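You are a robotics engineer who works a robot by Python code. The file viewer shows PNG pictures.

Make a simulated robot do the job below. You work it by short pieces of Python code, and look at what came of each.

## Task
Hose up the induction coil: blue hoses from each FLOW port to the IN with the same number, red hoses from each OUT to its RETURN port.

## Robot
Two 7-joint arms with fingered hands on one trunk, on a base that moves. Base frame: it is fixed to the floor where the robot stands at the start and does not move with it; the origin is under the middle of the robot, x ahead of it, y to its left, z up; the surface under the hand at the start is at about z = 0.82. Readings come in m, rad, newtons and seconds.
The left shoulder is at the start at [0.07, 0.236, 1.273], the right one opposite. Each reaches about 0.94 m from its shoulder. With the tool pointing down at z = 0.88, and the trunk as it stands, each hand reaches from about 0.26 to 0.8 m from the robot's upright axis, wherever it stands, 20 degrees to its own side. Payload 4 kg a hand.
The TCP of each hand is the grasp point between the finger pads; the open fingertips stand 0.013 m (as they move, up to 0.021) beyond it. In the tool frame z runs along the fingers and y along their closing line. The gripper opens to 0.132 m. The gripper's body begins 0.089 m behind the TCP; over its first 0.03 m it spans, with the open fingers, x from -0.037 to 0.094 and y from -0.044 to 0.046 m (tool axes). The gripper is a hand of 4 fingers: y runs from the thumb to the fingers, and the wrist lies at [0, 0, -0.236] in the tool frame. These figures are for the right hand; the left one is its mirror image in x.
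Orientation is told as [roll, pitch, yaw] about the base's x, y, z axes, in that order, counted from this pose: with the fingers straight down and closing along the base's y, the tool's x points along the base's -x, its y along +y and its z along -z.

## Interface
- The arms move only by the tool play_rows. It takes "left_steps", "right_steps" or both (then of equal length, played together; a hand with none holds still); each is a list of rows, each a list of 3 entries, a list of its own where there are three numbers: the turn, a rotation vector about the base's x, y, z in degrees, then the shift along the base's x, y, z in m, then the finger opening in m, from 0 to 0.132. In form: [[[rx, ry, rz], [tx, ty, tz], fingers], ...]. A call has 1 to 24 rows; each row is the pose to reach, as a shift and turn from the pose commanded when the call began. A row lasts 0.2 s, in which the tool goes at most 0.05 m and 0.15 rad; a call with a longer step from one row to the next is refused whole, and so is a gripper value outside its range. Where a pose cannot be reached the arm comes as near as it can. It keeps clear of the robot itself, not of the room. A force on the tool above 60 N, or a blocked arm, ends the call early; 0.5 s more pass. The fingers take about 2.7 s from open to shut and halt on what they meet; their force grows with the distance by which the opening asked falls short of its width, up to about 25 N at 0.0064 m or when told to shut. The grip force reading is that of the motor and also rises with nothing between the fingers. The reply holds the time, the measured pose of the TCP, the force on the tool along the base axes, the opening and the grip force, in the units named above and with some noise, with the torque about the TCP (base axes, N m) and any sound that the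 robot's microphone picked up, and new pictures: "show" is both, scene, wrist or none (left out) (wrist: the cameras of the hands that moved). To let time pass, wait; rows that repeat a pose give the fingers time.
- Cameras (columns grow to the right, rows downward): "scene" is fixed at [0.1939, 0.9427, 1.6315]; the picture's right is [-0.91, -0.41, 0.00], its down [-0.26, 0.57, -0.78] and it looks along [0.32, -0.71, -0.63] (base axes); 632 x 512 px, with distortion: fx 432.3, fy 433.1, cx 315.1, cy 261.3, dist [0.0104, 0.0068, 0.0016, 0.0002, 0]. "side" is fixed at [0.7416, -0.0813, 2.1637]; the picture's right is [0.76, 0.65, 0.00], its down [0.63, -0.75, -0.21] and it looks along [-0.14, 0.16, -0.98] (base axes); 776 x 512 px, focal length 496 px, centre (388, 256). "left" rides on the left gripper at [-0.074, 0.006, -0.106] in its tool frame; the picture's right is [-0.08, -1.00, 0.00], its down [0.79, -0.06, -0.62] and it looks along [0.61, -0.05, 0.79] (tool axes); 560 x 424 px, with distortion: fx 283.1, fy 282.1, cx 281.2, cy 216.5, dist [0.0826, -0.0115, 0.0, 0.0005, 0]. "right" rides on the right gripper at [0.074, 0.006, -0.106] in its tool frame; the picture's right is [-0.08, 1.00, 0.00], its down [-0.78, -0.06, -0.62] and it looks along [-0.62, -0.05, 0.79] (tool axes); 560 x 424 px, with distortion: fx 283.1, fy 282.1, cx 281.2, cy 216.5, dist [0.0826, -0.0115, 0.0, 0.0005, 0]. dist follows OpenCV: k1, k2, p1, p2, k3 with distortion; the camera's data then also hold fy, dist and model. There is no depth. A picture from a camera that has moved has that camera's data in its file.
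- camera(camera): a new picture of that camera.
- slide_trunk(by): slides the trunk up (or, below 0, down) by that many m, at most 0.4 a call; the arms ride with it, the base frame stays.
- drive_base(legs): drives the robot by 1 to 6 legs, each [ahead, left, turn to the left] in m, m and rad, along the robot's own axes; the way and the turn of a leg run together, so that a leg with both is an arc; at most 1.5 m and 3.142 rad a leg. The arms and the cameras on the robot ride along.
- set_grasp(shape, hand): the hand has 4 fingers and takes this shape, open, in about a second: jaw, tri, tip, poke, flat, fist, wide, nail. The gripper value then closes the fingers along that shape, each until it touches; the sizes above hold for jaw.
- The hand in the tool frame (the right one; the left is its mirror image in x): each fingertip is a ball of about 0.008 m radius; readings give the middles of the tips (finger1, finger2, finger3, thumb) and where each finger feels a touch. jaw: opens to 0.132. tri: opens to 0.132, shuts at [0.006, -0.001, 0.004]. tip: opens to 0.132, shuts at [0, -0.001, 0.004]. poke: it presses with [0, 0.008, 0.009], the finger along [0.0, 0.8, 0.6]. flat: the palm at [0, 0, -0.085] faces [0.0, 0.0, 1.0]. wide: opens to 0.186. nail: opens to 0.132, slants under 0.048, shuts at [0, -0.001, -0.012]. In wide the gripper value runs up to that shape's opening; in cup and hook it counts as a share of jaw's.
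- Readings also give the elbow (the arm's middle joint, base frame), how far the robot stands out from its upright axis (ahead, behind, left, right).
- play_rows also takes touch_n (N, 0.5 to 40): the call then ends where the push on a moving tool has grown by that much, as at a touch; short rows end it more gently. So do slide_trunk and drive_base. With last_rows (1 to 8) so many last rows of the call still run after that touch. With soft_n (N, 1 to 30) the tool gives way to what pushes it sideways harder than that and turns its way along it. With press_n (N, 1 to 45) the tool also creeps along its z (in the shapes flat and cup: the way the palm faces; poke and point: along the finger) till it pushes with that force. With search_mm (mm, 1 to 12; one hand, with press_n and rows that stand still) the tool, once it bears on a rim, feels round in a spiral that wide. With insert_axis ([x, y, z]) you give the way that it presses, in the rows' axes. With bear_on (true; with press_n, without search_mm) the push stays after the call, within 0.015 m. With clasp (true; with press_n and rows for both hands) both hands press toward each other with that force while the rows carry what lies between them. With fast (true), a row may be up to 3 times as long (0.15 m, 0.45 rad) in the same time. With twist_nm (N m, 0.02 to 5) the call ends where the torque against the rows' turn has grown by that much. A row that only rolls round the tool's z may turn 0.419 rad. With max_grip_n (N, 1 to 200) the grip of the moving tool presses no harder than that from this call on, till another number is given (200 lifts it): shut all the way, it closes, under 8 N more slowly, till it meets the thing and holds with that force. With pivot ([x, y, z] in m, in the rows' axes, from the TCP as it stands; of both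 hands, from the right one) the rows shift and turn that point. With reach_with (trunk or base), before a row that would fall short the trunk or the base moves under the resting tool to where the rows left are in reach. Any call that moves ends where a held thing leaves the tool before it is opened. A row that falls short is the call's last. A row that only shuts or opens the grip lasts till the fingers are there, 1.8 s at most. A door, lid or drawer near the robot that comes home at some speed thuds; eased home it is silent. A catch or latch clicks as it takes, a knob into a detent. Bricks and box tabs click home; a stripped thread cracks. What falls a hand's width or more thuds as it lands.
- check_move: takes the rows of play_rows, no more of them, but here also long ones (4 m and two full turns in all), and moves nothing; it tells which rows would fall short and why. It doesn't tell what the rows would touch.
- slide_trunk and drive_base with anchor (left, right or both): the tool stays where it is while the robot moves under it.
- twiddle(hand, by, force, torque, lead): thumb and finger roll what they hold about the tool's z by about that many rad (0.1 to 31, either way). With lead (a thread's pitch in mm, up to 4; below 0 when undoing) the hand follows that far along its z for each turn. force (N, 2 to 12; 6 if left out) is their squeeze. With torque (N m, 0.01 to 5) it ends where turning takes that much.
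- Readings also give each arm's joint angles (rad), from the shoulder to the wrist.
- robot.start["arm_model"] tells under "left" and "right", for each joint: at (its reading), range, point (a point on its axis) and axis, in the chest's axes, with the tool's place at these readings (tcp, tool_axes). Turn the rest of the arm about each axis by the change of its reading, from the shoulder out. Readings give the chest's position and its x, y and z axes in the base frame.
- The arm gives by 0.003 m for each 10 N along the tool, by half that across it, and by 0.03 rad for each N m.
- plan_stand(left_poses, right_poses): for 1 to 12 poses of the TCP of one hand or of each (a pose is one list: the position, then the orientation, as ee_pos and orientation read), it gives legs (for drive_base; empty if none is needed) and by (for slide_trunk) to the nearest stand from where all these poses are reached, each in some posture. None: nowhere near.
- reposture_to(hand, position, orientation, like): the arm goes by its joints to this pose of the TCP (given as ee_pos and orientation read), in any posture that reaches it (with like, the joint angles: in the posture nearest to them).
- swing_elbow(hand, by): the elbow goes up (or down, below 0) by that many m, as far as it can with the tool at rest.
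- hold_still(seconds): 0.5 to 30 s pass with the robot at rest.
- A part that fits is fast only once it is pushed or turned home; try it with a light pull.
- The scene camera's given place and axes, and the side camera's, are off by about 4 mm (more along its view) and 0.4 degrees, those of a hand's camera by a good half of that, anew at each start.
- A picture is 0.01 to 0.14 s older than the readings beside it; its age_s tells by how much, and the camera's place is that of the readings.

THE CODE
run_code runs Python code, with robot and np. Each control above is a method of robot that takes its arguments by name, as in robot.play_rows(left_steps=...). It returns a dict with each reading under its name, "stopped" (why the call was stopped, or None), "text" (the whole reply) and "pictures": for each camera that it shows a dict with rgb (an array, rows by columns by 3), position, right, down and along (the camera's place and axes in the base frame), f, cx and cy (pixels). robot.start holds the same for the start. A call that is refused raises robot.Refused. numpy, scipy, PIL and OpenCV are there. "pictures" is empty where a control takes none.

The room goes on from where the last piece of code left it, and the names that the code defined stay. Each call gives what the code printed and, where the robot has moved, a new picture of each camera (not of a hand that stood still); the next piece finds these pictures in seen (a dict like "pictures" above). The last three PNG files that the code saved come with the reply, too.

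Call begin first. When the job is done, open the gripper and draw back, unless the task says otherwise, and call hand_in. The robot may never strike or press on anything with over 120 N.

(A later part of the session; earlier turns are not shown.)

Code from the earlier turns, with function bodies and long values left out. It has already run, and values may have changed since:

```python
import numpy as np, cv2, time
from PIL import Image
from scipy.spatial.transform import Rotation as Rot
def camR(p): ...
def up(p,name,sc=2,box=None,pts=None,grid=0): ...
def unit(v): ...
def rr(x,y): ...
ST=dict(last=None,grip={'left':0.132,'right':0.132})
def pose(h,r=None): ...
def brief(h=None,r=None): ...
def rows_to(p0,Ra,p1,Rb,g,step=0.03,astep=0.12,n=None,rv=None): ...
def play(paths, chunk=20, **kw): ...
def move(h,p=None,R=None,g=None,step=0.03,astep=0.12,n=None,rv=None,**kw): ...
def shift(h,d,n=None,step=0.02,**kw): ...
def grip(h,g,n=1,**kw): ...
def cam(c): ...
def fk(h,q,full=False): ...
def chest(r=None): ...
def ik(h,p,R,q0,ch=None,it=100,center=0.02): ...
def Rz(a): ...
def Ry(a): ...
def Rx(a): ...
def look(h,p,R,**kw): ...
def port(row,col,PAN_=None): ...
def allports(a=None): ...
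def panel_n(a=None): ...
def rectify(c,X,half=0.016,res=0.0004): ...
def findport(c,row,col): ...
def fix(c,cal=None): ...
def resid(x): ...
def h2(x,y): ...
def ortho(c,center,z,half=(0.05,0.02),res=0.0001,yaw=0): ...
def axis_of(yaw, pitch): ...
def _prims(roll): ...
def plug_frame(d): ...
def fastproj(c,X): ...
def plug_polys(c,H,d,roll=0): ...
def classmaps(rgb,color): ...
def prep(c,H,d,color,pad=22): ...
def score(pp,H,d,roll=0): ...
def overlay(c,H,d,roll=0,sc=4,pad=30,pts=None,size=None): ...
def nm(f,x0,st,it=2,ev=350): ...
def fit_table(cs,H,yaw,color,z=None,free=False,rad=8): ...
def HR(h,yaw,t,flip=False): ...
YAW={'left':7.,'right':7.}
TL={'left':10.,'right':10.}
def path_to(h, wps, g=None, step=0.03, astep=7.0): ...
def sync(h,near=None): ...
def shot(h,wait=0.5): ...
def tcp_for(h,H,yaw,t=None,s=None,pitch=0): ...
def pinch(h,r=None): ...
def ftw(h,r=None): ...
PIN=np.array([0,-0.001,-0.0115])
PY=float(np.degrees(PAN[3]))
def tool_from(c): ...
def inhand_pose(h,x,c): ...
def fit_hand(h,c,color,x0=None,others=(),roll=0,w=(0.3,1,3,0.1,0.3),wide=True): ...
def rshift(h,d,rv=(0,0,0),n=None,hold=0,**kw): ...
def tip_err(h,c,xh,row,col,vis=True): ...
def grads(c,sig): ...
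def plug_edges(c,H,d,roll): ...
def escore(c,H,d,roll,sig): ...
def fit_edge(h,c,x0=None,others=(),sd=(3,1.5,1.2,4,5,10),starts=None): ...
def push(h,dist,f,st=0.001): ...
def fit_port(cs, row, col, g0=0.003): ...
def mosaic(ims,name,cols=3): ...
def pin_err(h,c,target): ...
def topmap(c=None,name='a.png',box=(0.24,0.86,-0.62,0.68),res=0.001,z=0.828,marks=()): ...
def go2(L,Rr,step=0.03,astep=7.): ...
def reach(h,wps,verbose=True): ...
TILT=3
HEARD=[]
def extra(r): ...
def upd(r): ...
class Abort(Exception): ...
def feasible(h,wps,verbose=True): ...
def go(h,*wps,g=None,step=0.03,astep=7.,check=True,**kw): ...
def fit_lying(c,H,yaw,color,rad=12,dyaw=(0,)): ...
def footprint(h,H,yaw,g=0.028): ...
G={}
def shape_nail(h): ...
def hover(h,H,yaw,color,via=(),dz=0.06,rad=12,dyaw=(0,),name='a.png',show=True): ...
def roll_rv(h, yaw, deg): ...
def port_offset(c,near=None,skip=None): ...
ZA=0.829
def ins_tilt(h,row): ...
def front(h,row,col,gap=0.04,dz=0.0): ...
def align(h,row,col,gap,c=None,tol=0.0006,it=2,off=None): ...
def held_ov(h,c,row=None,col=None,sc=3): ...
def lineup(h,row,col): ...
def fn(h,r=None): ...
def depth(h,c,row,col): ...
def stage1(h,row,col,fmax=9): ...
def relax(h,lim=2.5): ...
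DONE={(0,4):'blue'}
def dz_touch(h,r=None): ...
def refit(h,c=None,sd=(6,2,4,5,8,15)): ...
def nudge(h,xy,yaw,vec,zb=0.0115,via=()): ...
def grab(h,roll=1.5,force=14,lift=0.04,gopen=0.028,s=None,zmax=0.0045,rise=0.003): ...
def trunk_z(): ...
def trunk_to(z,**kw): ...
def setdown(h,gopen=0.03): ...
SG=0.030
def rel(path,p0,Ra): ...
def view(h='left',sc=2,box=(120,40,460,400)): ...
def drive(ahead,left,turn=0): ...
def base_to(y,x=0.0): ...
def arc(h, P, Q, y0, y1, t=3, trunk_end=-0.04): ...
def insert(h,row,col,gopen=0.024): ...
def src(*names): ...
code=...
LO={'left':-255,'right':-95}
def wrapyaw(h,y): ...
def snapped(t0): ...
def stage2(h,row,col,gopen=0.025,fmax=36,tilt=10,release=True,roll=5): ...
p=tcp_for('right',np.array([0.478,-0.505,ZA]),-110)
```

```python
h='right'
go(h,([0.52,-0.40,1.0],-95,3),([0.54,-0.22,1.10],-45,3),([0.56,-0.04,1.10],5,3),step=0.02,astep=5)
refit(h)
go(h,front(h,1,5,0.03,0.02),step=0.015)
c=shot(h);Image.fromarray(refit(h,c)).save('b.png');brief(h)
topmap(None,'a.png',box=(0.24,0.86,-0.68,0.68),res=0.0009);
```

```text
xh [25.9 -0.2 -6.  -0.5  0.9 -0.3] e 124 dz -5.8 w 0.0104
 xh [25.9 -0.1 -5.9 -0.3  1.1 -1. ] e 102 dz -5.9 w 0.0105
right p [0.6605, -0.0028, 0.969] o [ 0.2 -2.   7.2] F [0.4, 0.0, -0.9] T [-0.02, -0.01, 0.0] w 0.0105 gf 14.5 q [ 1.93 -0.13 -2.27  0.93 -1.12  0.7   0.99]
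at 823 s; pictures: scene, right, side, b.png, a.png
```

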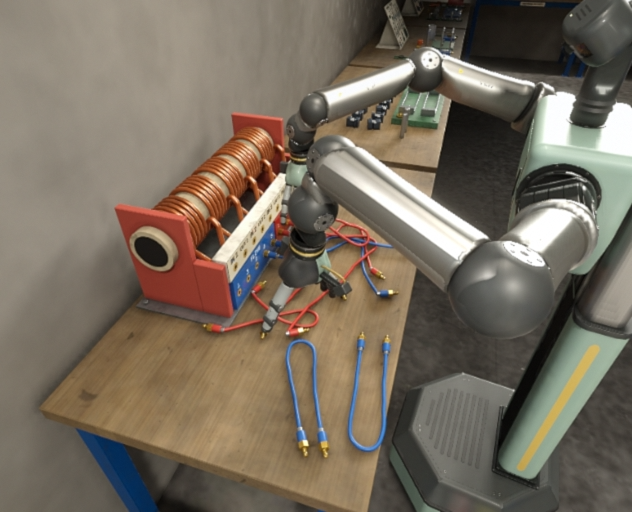

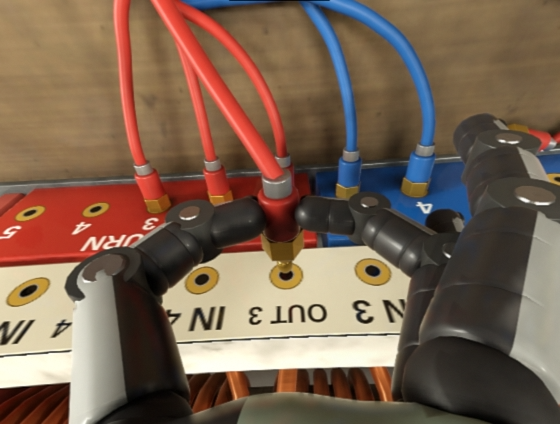

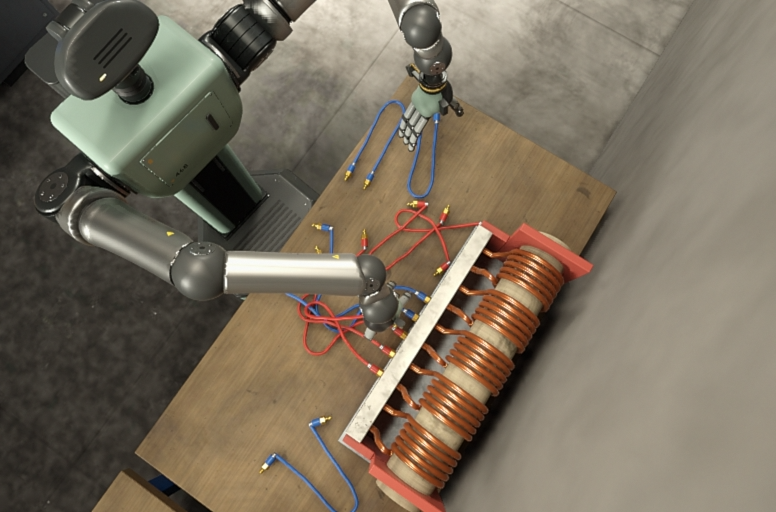

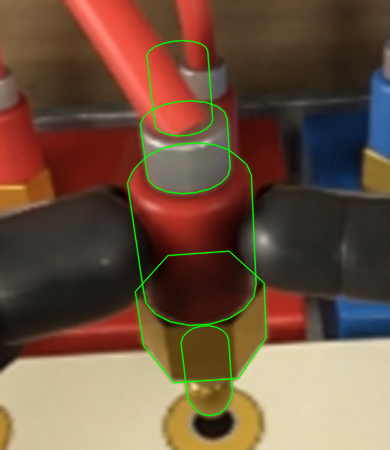

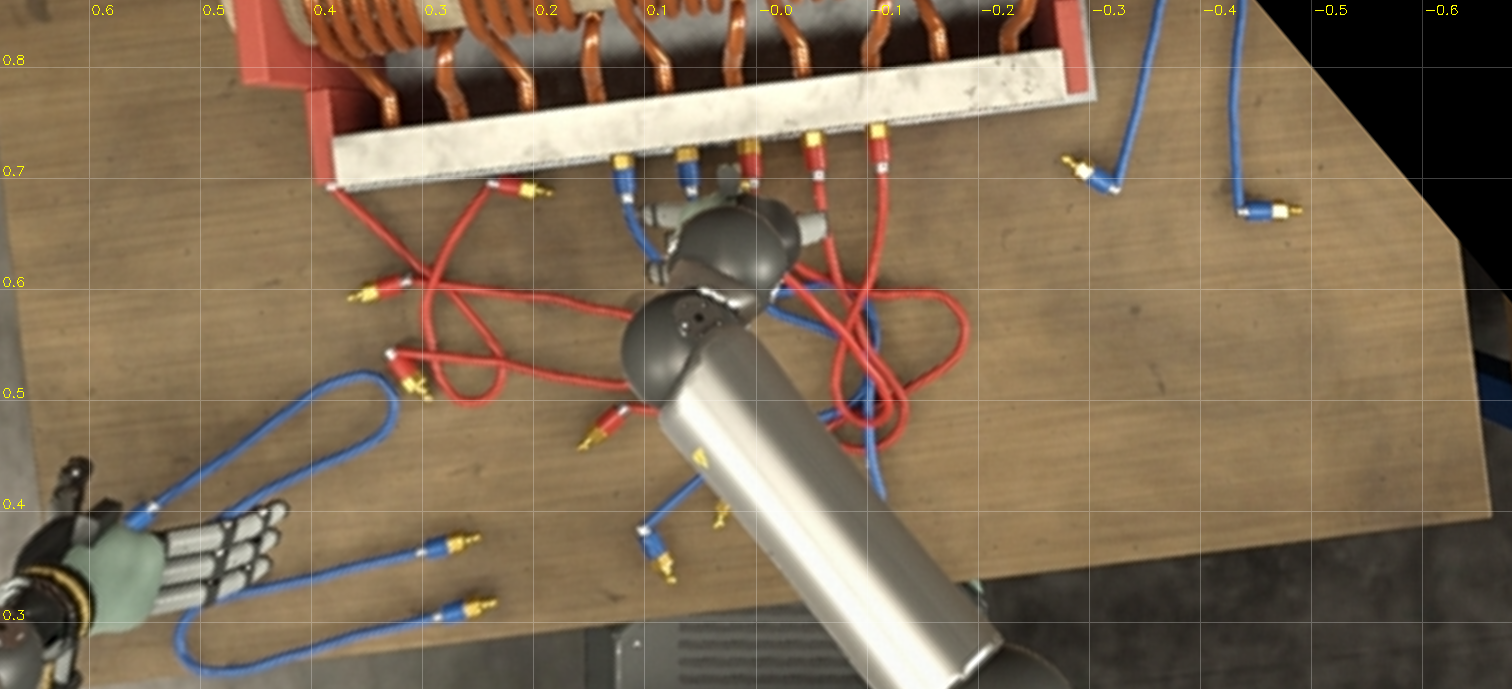

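```python
insert('right',1,5);brief('right')
```

```text
xh [26.  -0.1 -6.  -0.3  1.2 -1.1] e 104 dz -6.0 w 0.0105
 aligned 0.016 [ 0.6  0.3 -0.2] ang 0.5 off [-0.1  0.5 -0.5] 3
 xh [26.  -0.1 -6.1 -0.4  1.  -1.3] e 100 dz -6.1 w 0.0105
 aligned 0.004 [-2.2 -1.2  1.1] ang 0.5 off [-0.1  0.5  0.6] 2
  > right hand out of reach, approached as far as the arm can: row 2 (row 2: joint 3 at its end (1 is at the shoulder); short by 0.004 m and 0.0 rad)
  > right hand out of reach, approached as far as the arm can: row 2 (row 2: joint 3 at its end (1 is at the shoulder); short by 0.003 m and 0.0 rad)
 stage1 [(1.4, 0.1), (2.8, 0.3), (6.9, 3.0), (6.6, 3.1), (6.7, 3.2), (6.7, 2.6), (8.5, 5.3), (8.5, 3.1)] [ 8.5 -0.6 -1.1] [-2.9, -2.0, -1.7]
 released: gap,yaw,pitch [ 9.3 -2.1  1.8]
  > heard: snap
 stage2 [(57.4, 1.4), (54.0, 9.0), (52.8, 16.0), (51.5, 22.8), (47.6, 21.7), 26.8] [None, None, None, [-0.0039, -0.006, -0.0043]]
 after: snap True gap,yaw,pitch [ 0.1 -0.2  1.3]
right p [0.667, -0.001, 1.0211] o [ 5.4 -9.8  5.7] F [0.1, 0.6, 0.0] T [-0.01, 0.01, 0.03] w 0.022 gf 0.0 q [ 1.92  0.08 -1.93  1.11 -1.24  0.37  0.98]
at 855 s; pictures: scene, right, side, b.png
```

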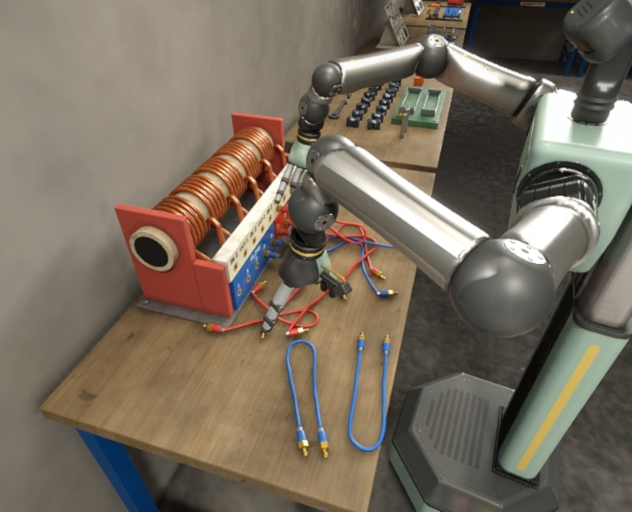

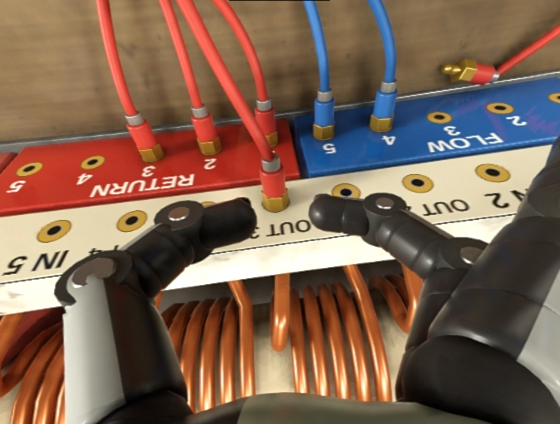

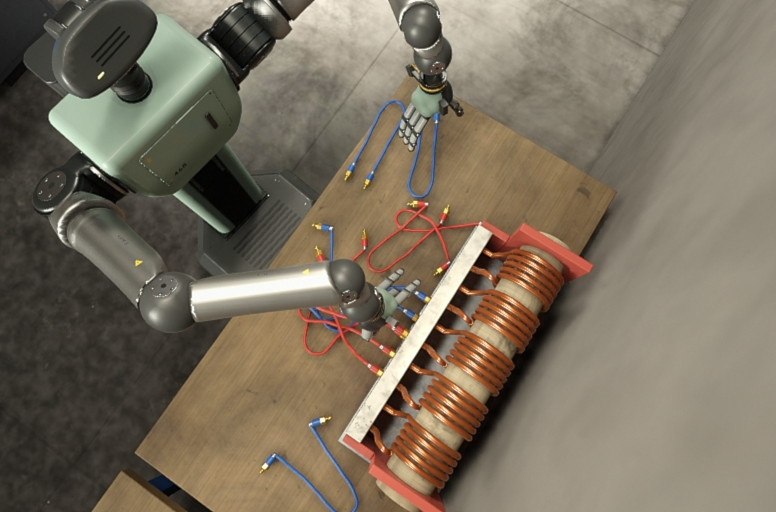

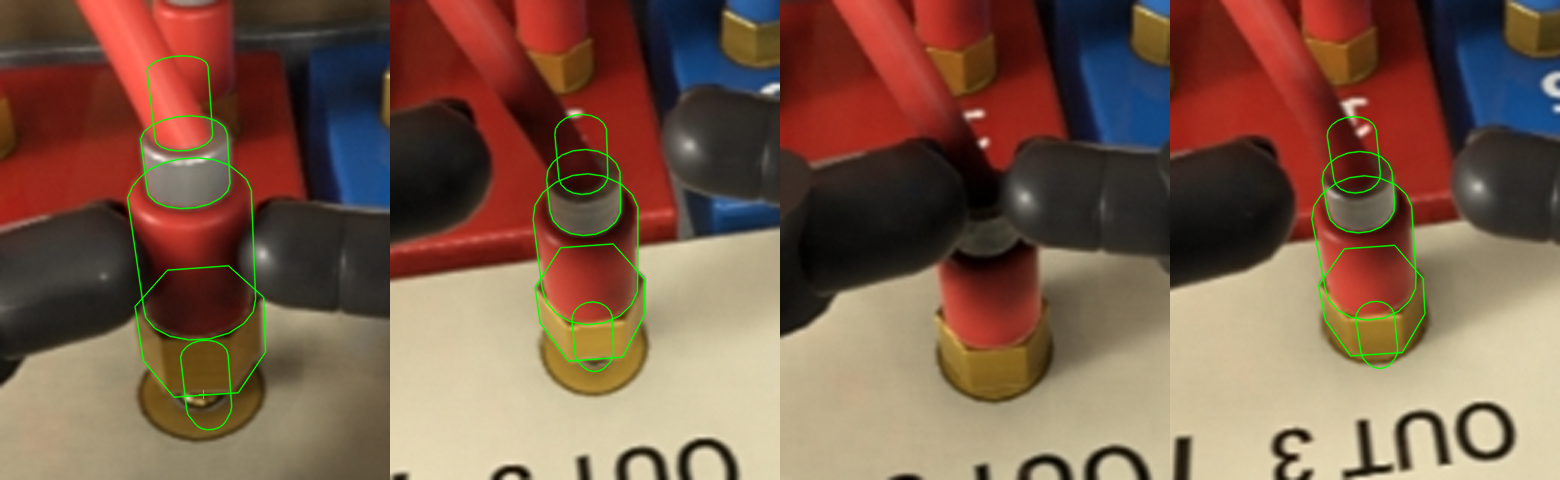

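```python
h='right';print(ST['last']['stands out'])
go(h,([0.46,-0.10,1.03],7,3))
c=shot(h);topmap(c,'a.png',box=(0.40,0.76,-0.25,0.2),res=0.0004)
for yw in (-124,236):
    p=tcp_for(h,np.array([0.330,-0.167,ZA]),yw)
    print(yw,feasible(h,[([p[0],p[1],1.0],yw,3),(p,yw,3)]))
topmap(None,'b.png',box=(0.24,0.6,-0.3,0.2),res=0.0005);
```

```text
[0.692, 0.288, 0.643, 0.311]
SHORT right ['row 6, 7, 8, 9, 10, 11, 12, 13 (row 6: joint 5, 7 at its end (1 is at the shoulder); short by 0.005 m and 0.087 rad; another posture of the arm reaches the last pose; with reach_with the robot looks for a place from which the rows are in reach)']
-124 False
236 True
at 858 s; pictures: scene, right, side, a.png, b.png
```

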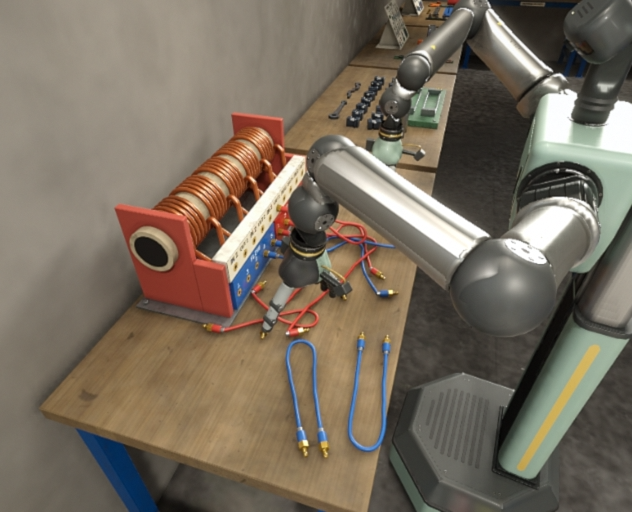

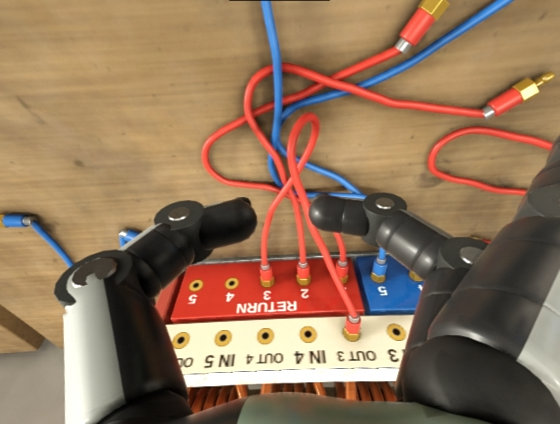

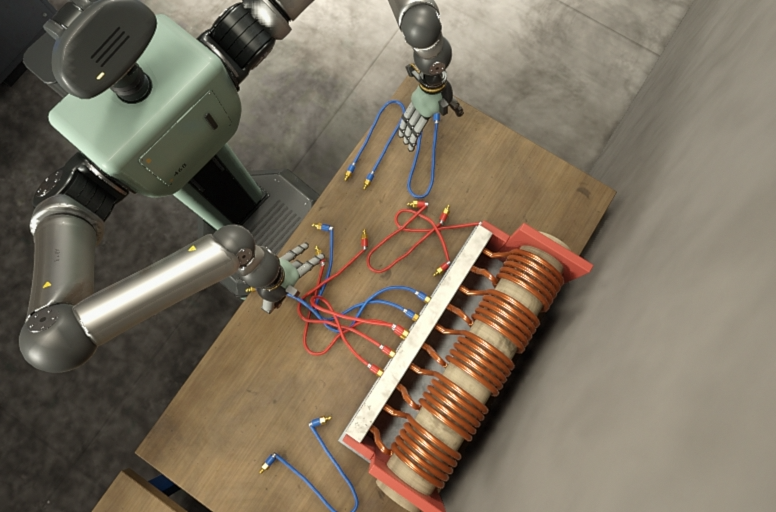

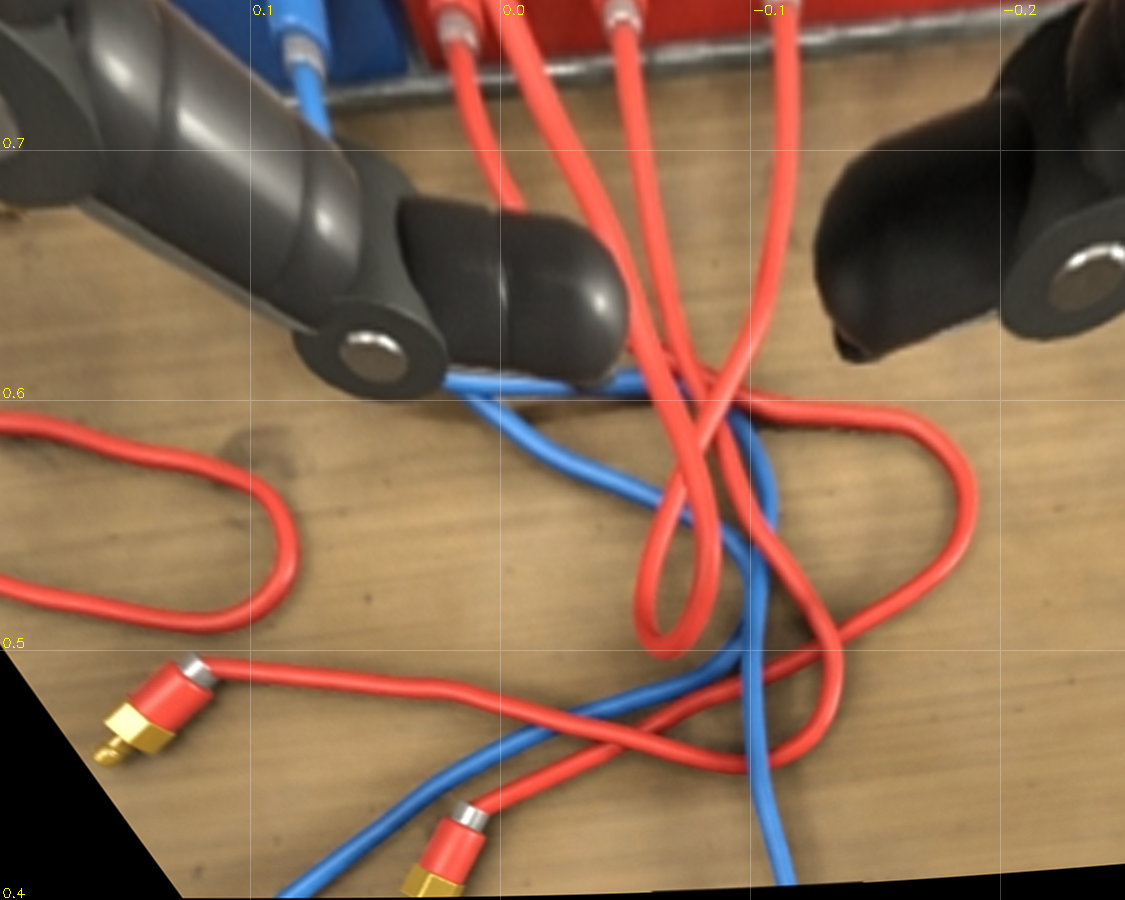

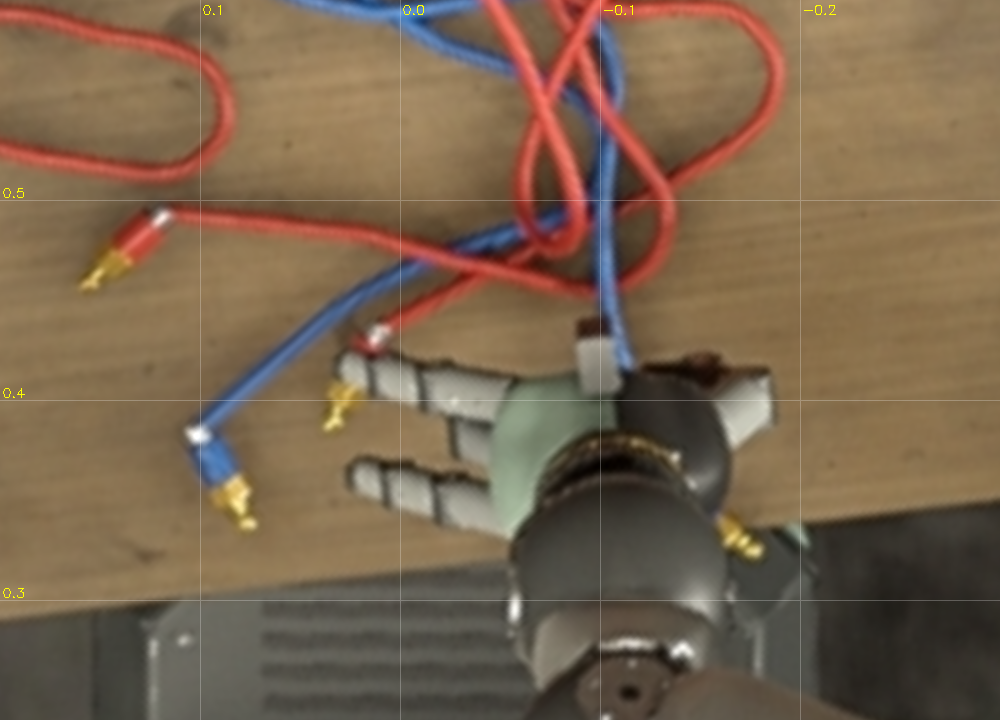

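```python
LO['right']=-95
f=hover('right',(0.331,-0.165),236,'blue');brief('right')
```

```text
hover [ 0.3302 -0.1683  0.8292] yaw 237.9 pitch 3.6 roll -27.2 v 1126 e 91
right p [0.3491, -0.1416, 0.8748] o [   0.    -3.2 -123.9] F [-0.1, -0.2, -0.5] T [-0.02, -0.01, -0.03] w 0.0258 gf 0.0 q [ 2.    0.42 -2.24  2.34 -1.    0.   -2.34]
at 868 s; pictures: scene, right, side, a.png
```

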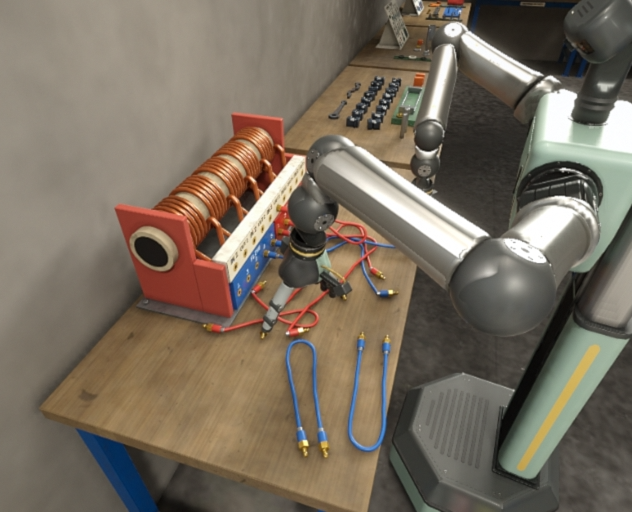

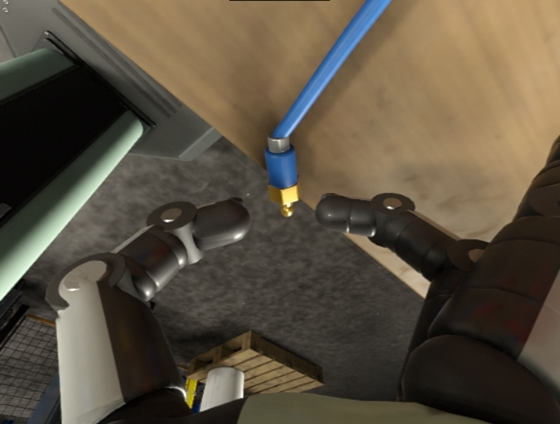

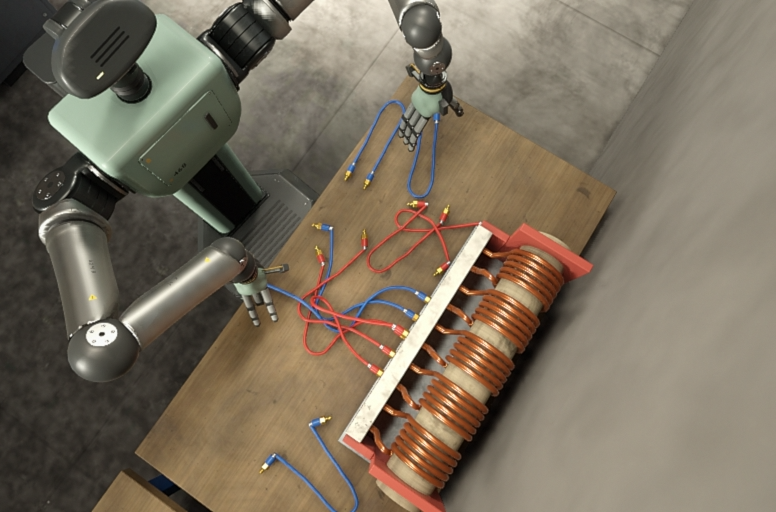

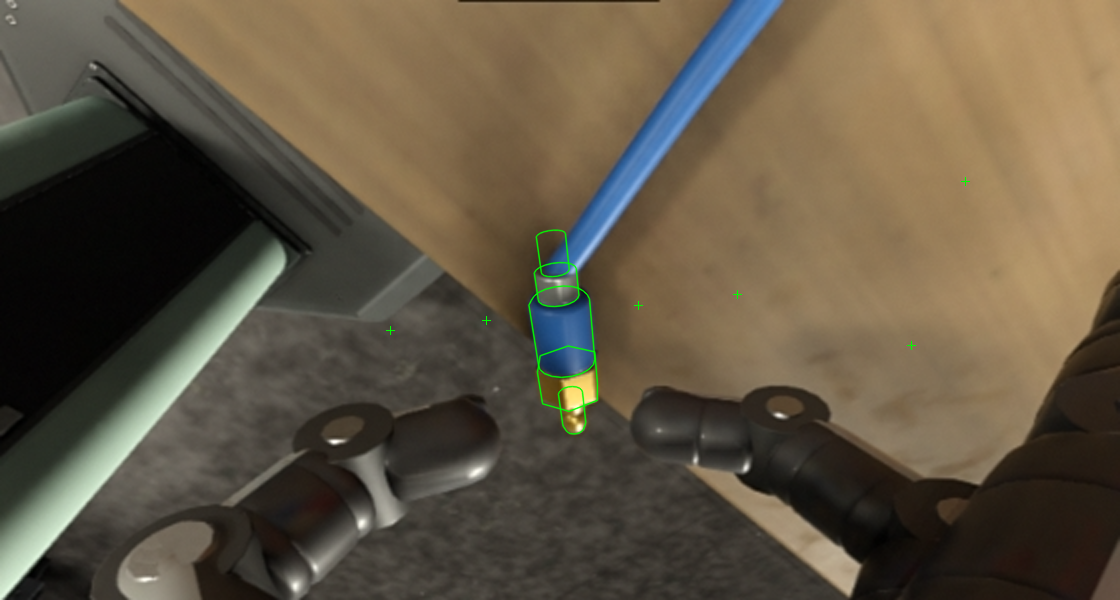

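```python
grab('right',roll=1.2,rise=0.0055);brief('right')
```

```text
down: ball height -1.0 mm [-0.2, -0.7, 3.5] [None, [0.0048, 0.0167, -0.0033], None, [0.003, -0.0213, -0.0024]]
 open: xh [ 29.3  -0.4  -4.7   0.1  -0.8 -20.6] e 120 True
 shut 0.0141 [0.4, 0.4, 0.2] ([-0.0001, 0.0088, -0.0123], [-0.0002, -0.0106, -0.0131])
 xh [ 25.8   0.7  -0.3   0.1  -5.7 -23.2] e 99 dz 0.1 w 0.0127
right p [0.3474, -0.1446, 0.8624] o [   1.1   -3.1 -121.9] F [0.5, 0.3, -0.8] T [0.0, 0.0, 0.01] w 0.0127 gf 14.4 q [ 1.91  0.45 -2.18  2.34 -1.08 -0.05 -2.38]
at 880 s; pictures: scene, right, side, b.png
```

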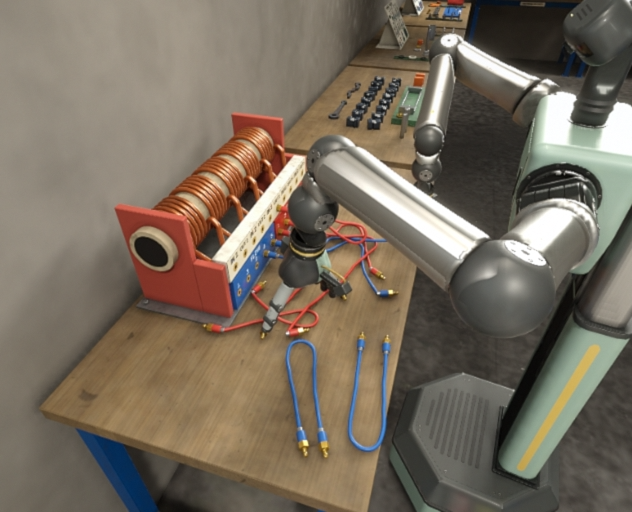

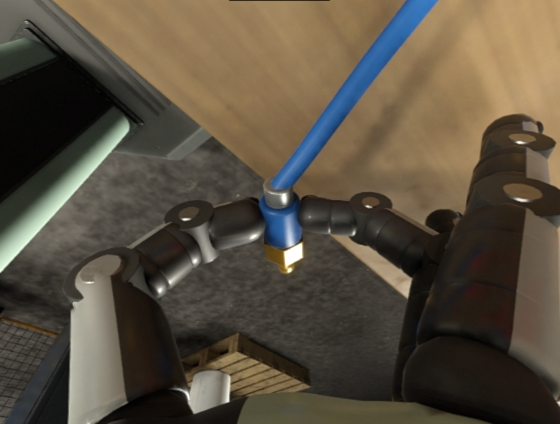

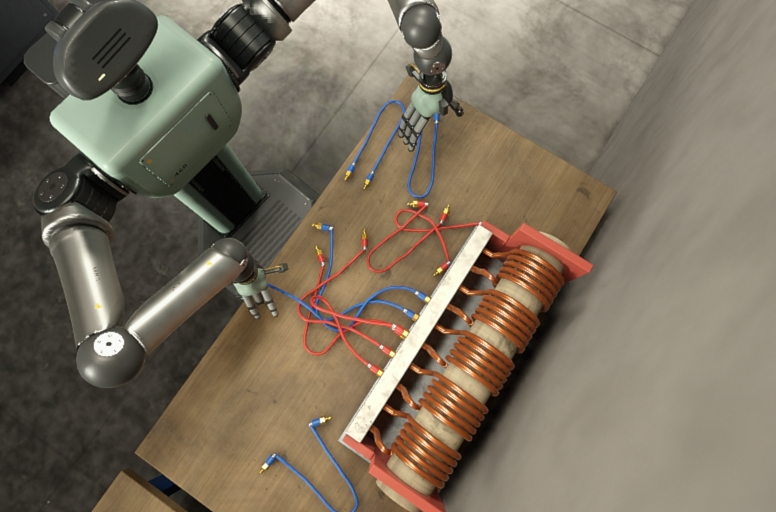

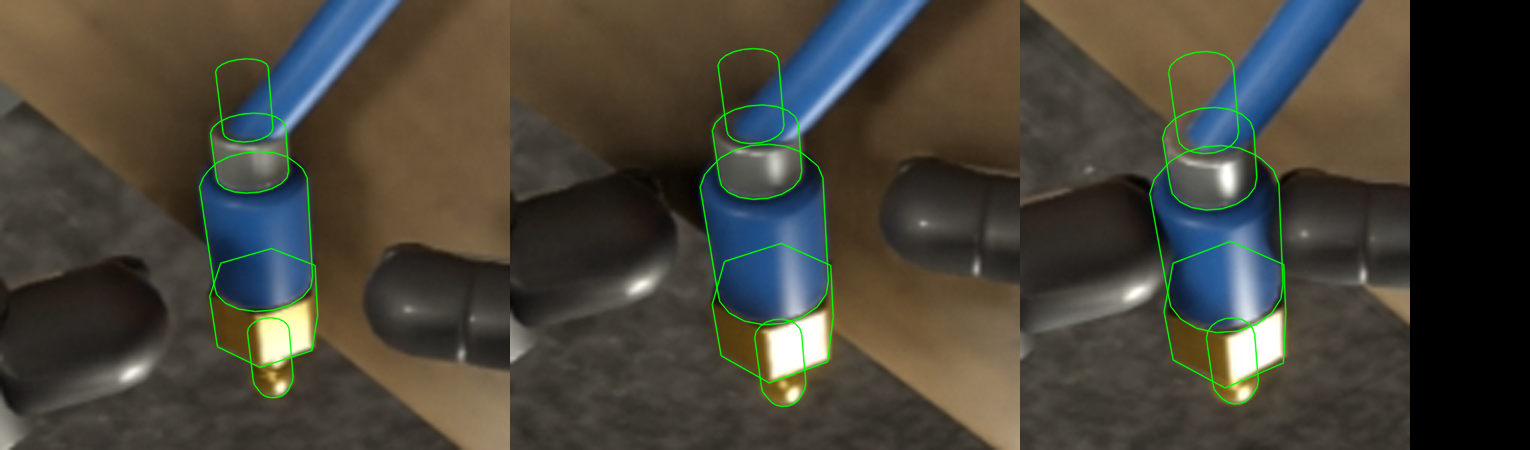

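```python
h='right'
go(h,([0.40,-0.17,0.862],228,3),step=0.012)
setdown(h)
c=shot(h);p,R=tool_from(c);H0=p+R@PIN+axis_of(228,0)*0.027
f=hover(h,H0[:2],228,'blue',dyaw=(-20,0,20))
```

```text
set down at [0.4017, -0.1715, 0.829] True
hover [ 0.2822 -0.2219  0.829 ] yaw 320.9 pitch -0.4 roll -13.3 v -0 e -38
at 891 s; pictures: scene, right, side, a.png
```

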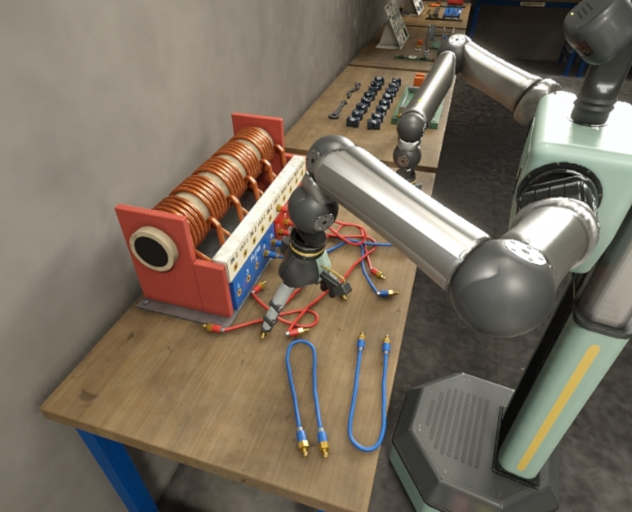

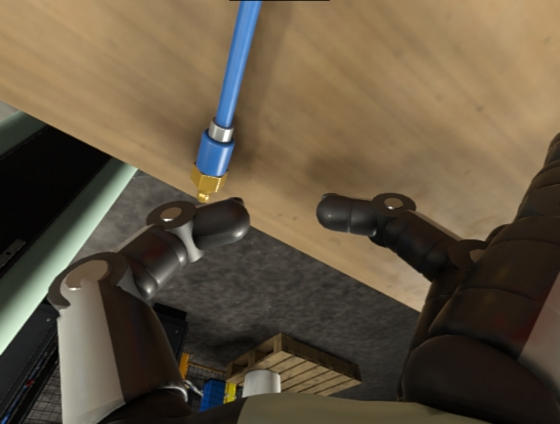

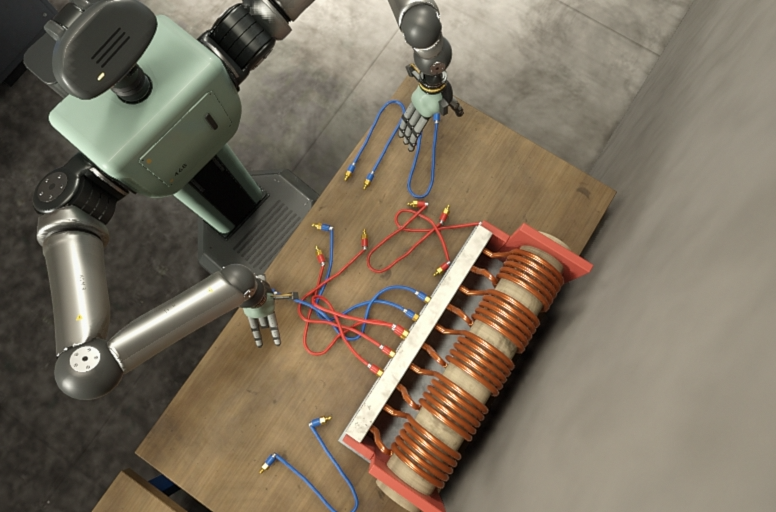

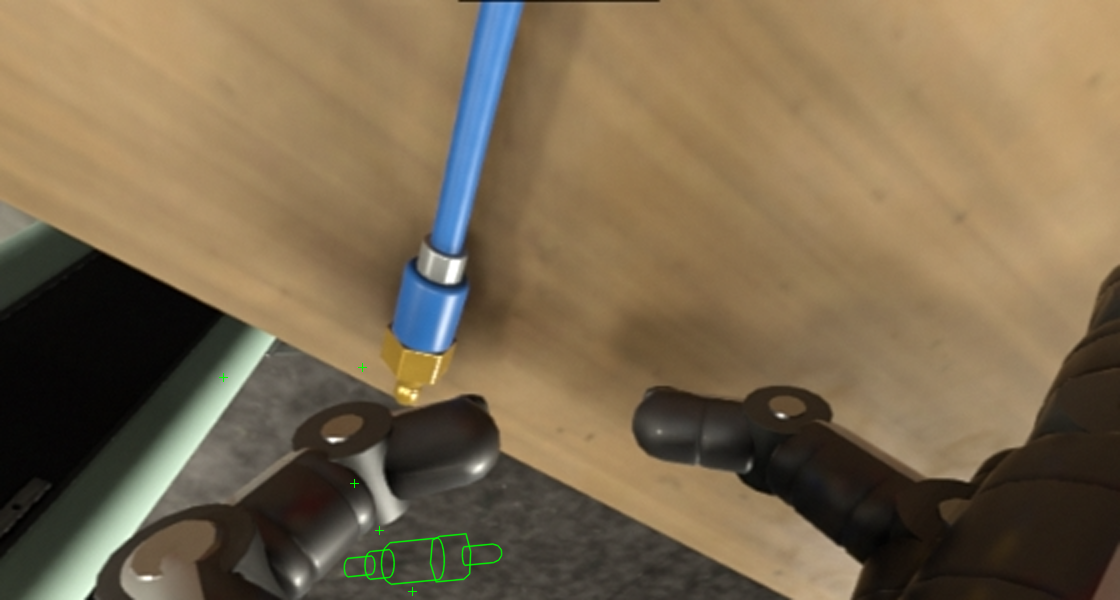

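```python
code='''
def at(c,uv,z=None):
    z=ZA if z is None else z
    K=np.array([[c['f'],0,c['cx']],[0,c.get('fy',c['f']),c['cy']],[0,0,1.]]);k=np.array(c.get('dist',np.zeros(5)),float)
    x=cv2.undistortPoints(np.array([[uv]],float),K,k)[0,0];d=camR(c)@np.array([x[0],x[1],1]);p=np.array(c['position'])
    return p+d*(z-p[2])/d[2]
def plug_from(c,fer,tip,z=None):
    a,b=at(c,fer,z),at(c,tip,z);d=unit(b-a);return (a+b)/2+d*0.012,float(np.degrees(np.arctan2(d[1],d[0])))
'''
open('lib19.py','w').write(code);exec(code)
c=shot(h);H0,y0=plug_from(c,(221,131),(203,198));print(H0,y0)
f=hover(h,H0[:2],y0,'blue')
```

```text
[ 0.3523 -0.1497  0.829 ] -158.36253415946095
hover [ 0.3538 -0.1496  0.8294] yaw 201.7 pitch -1.3 roll -16.3 v 1299 e 79
at 893 s; pictures: scene, right, side, a.png
```

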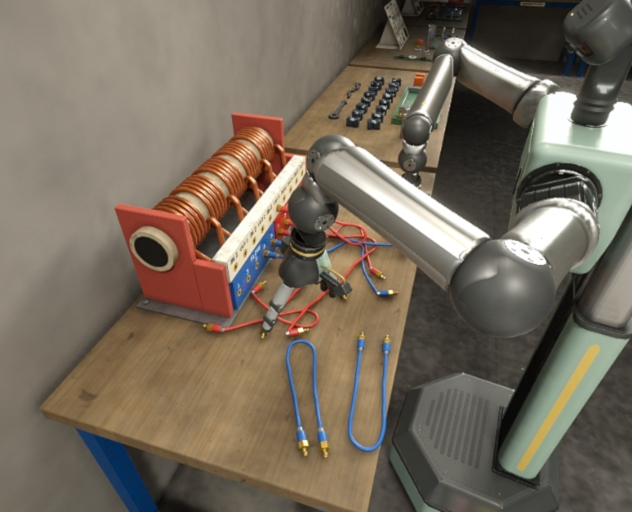

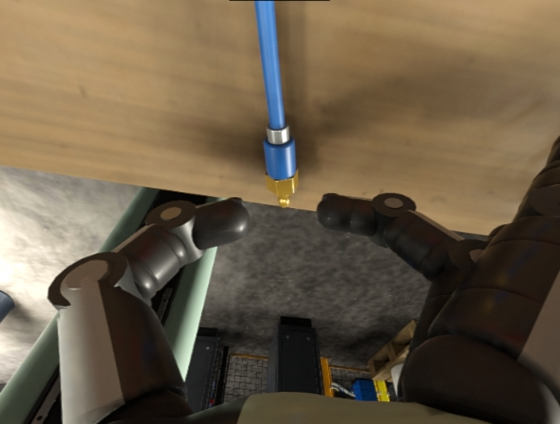

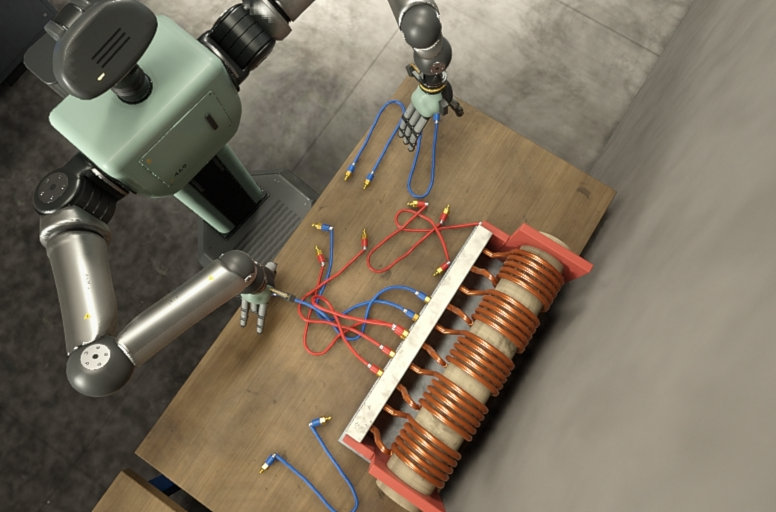

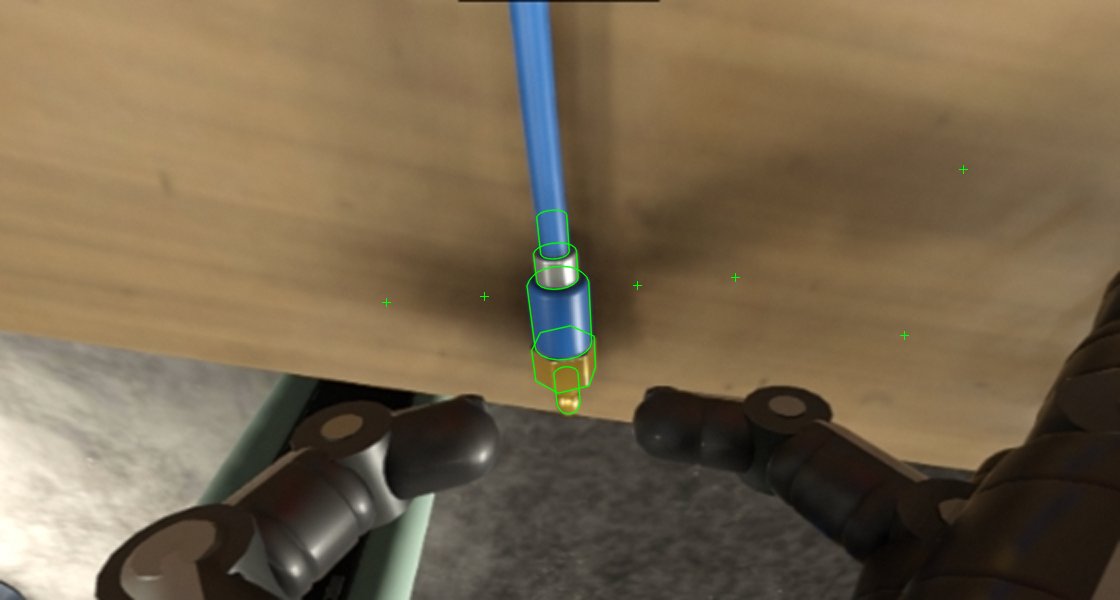

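```python
grab('right');brief('right')
```

```text
down: ball height -0.7 mm [-0.8, -0.9, 3.0] [None, [0.005, 0.0171, -0.0024], None, [-0.0004, -0.0238, -0.0041]]
 open: xh [28.7 -0.5 -3.9 -0.1 -3.  -7.9] e 117 True
 shut 0.0168 [-0.1, 0.9, -0.9] ([-0.002, 0.0082, -0.0078], [0.0004, -0.0106, -0.0088])
 xh [27.5 -0.3 -5.6 -0.1  0.1 -0.6] e 101 dz -5.5 w 0.0104
right p [0.3814, -0.139, 0.8627] o [   1.7   -2.8 -158.3] F [0.0, 0.2, -1.1] T [0.0, 0.02, 0.02] w 0.0104 gf 14.0 q [ 1.82  0.5  -2.09  2.21 -1.17 -0.01 -1.88]
at 905 s; pictures: scene, right, side, b.png
```

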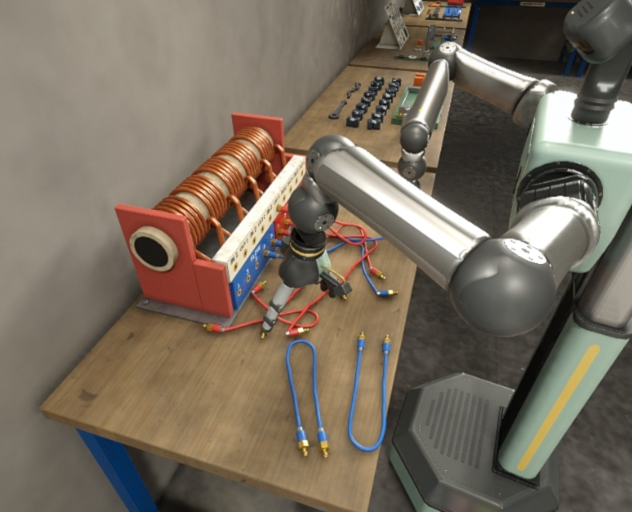

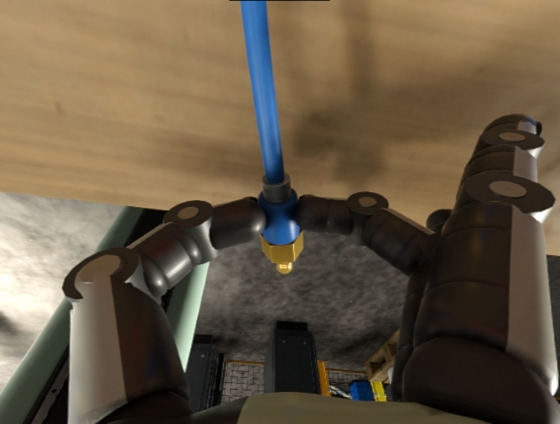

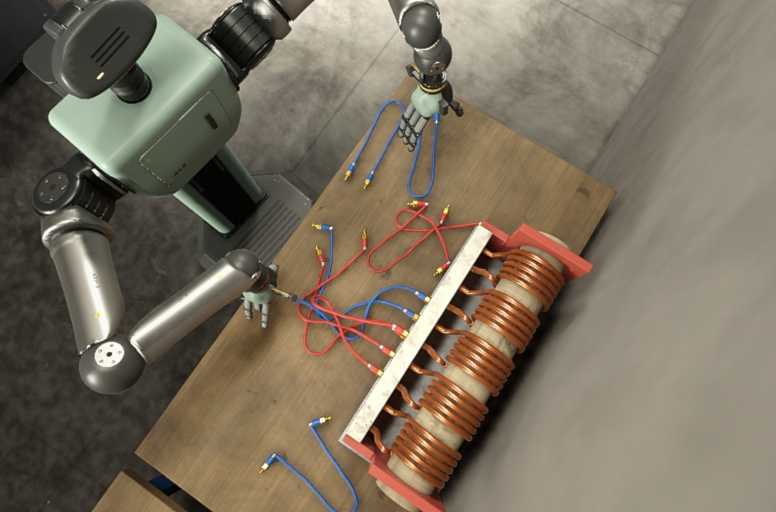

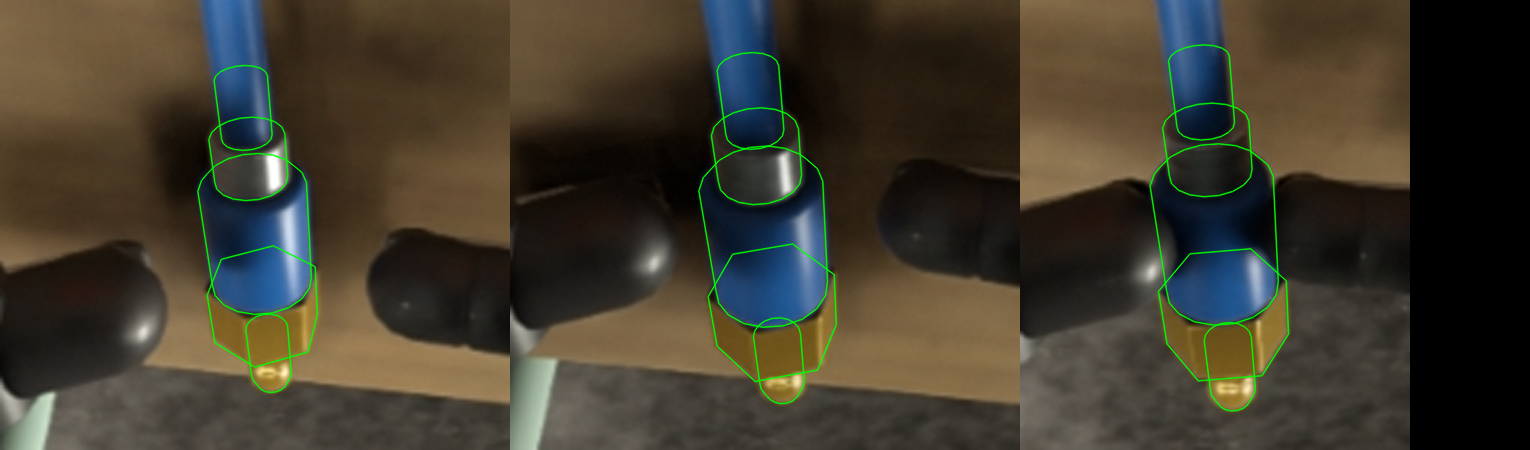

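```python
h='right'
go(h,([0.44,-0.12,0.97],165,3),([0.50,-0.09,1.02],85,3),step=0.02,astep=5);brief(h)
go(h,([0.56,-0.075,1.02],7,3),step=0.02,astep=5)
c=shot(h);Image.fromarray(refit(h,c)).save('b.png');brief(h)
topmap(None,'a.png',box=(0.24,0.86,-0.4,0.4),res=0.0007);
```

```text
right p [0.5001, -0.0905, 1.0199] o [ 0.2 -2.9 85.1] F [0.6, 0.6, -1.0] T [0.05, -0.01, 0.05] w 0.0099 gf 14.0 q [ 2.08  0.44 -1.93  1.86 -1.25  0.4  -0.07]
 xh [27.4 -0.4 -5.9 -0.   0.2 -4.1] e 89 dz -5.8 w 0.0099
right p [0.5599, -0.0734, 1.0187] o [-0.4 -3.2  7.2] F [0.4, 0.8, -0.7] T [-0.03, -0.01, -0.01] w 0.0099 gf 13.9 q [ 2.09  0.28 -2.01  1.63 -1.24  0.42  1.19]
at 915 s; pictures: scene, right, side, b.png, a.png
```

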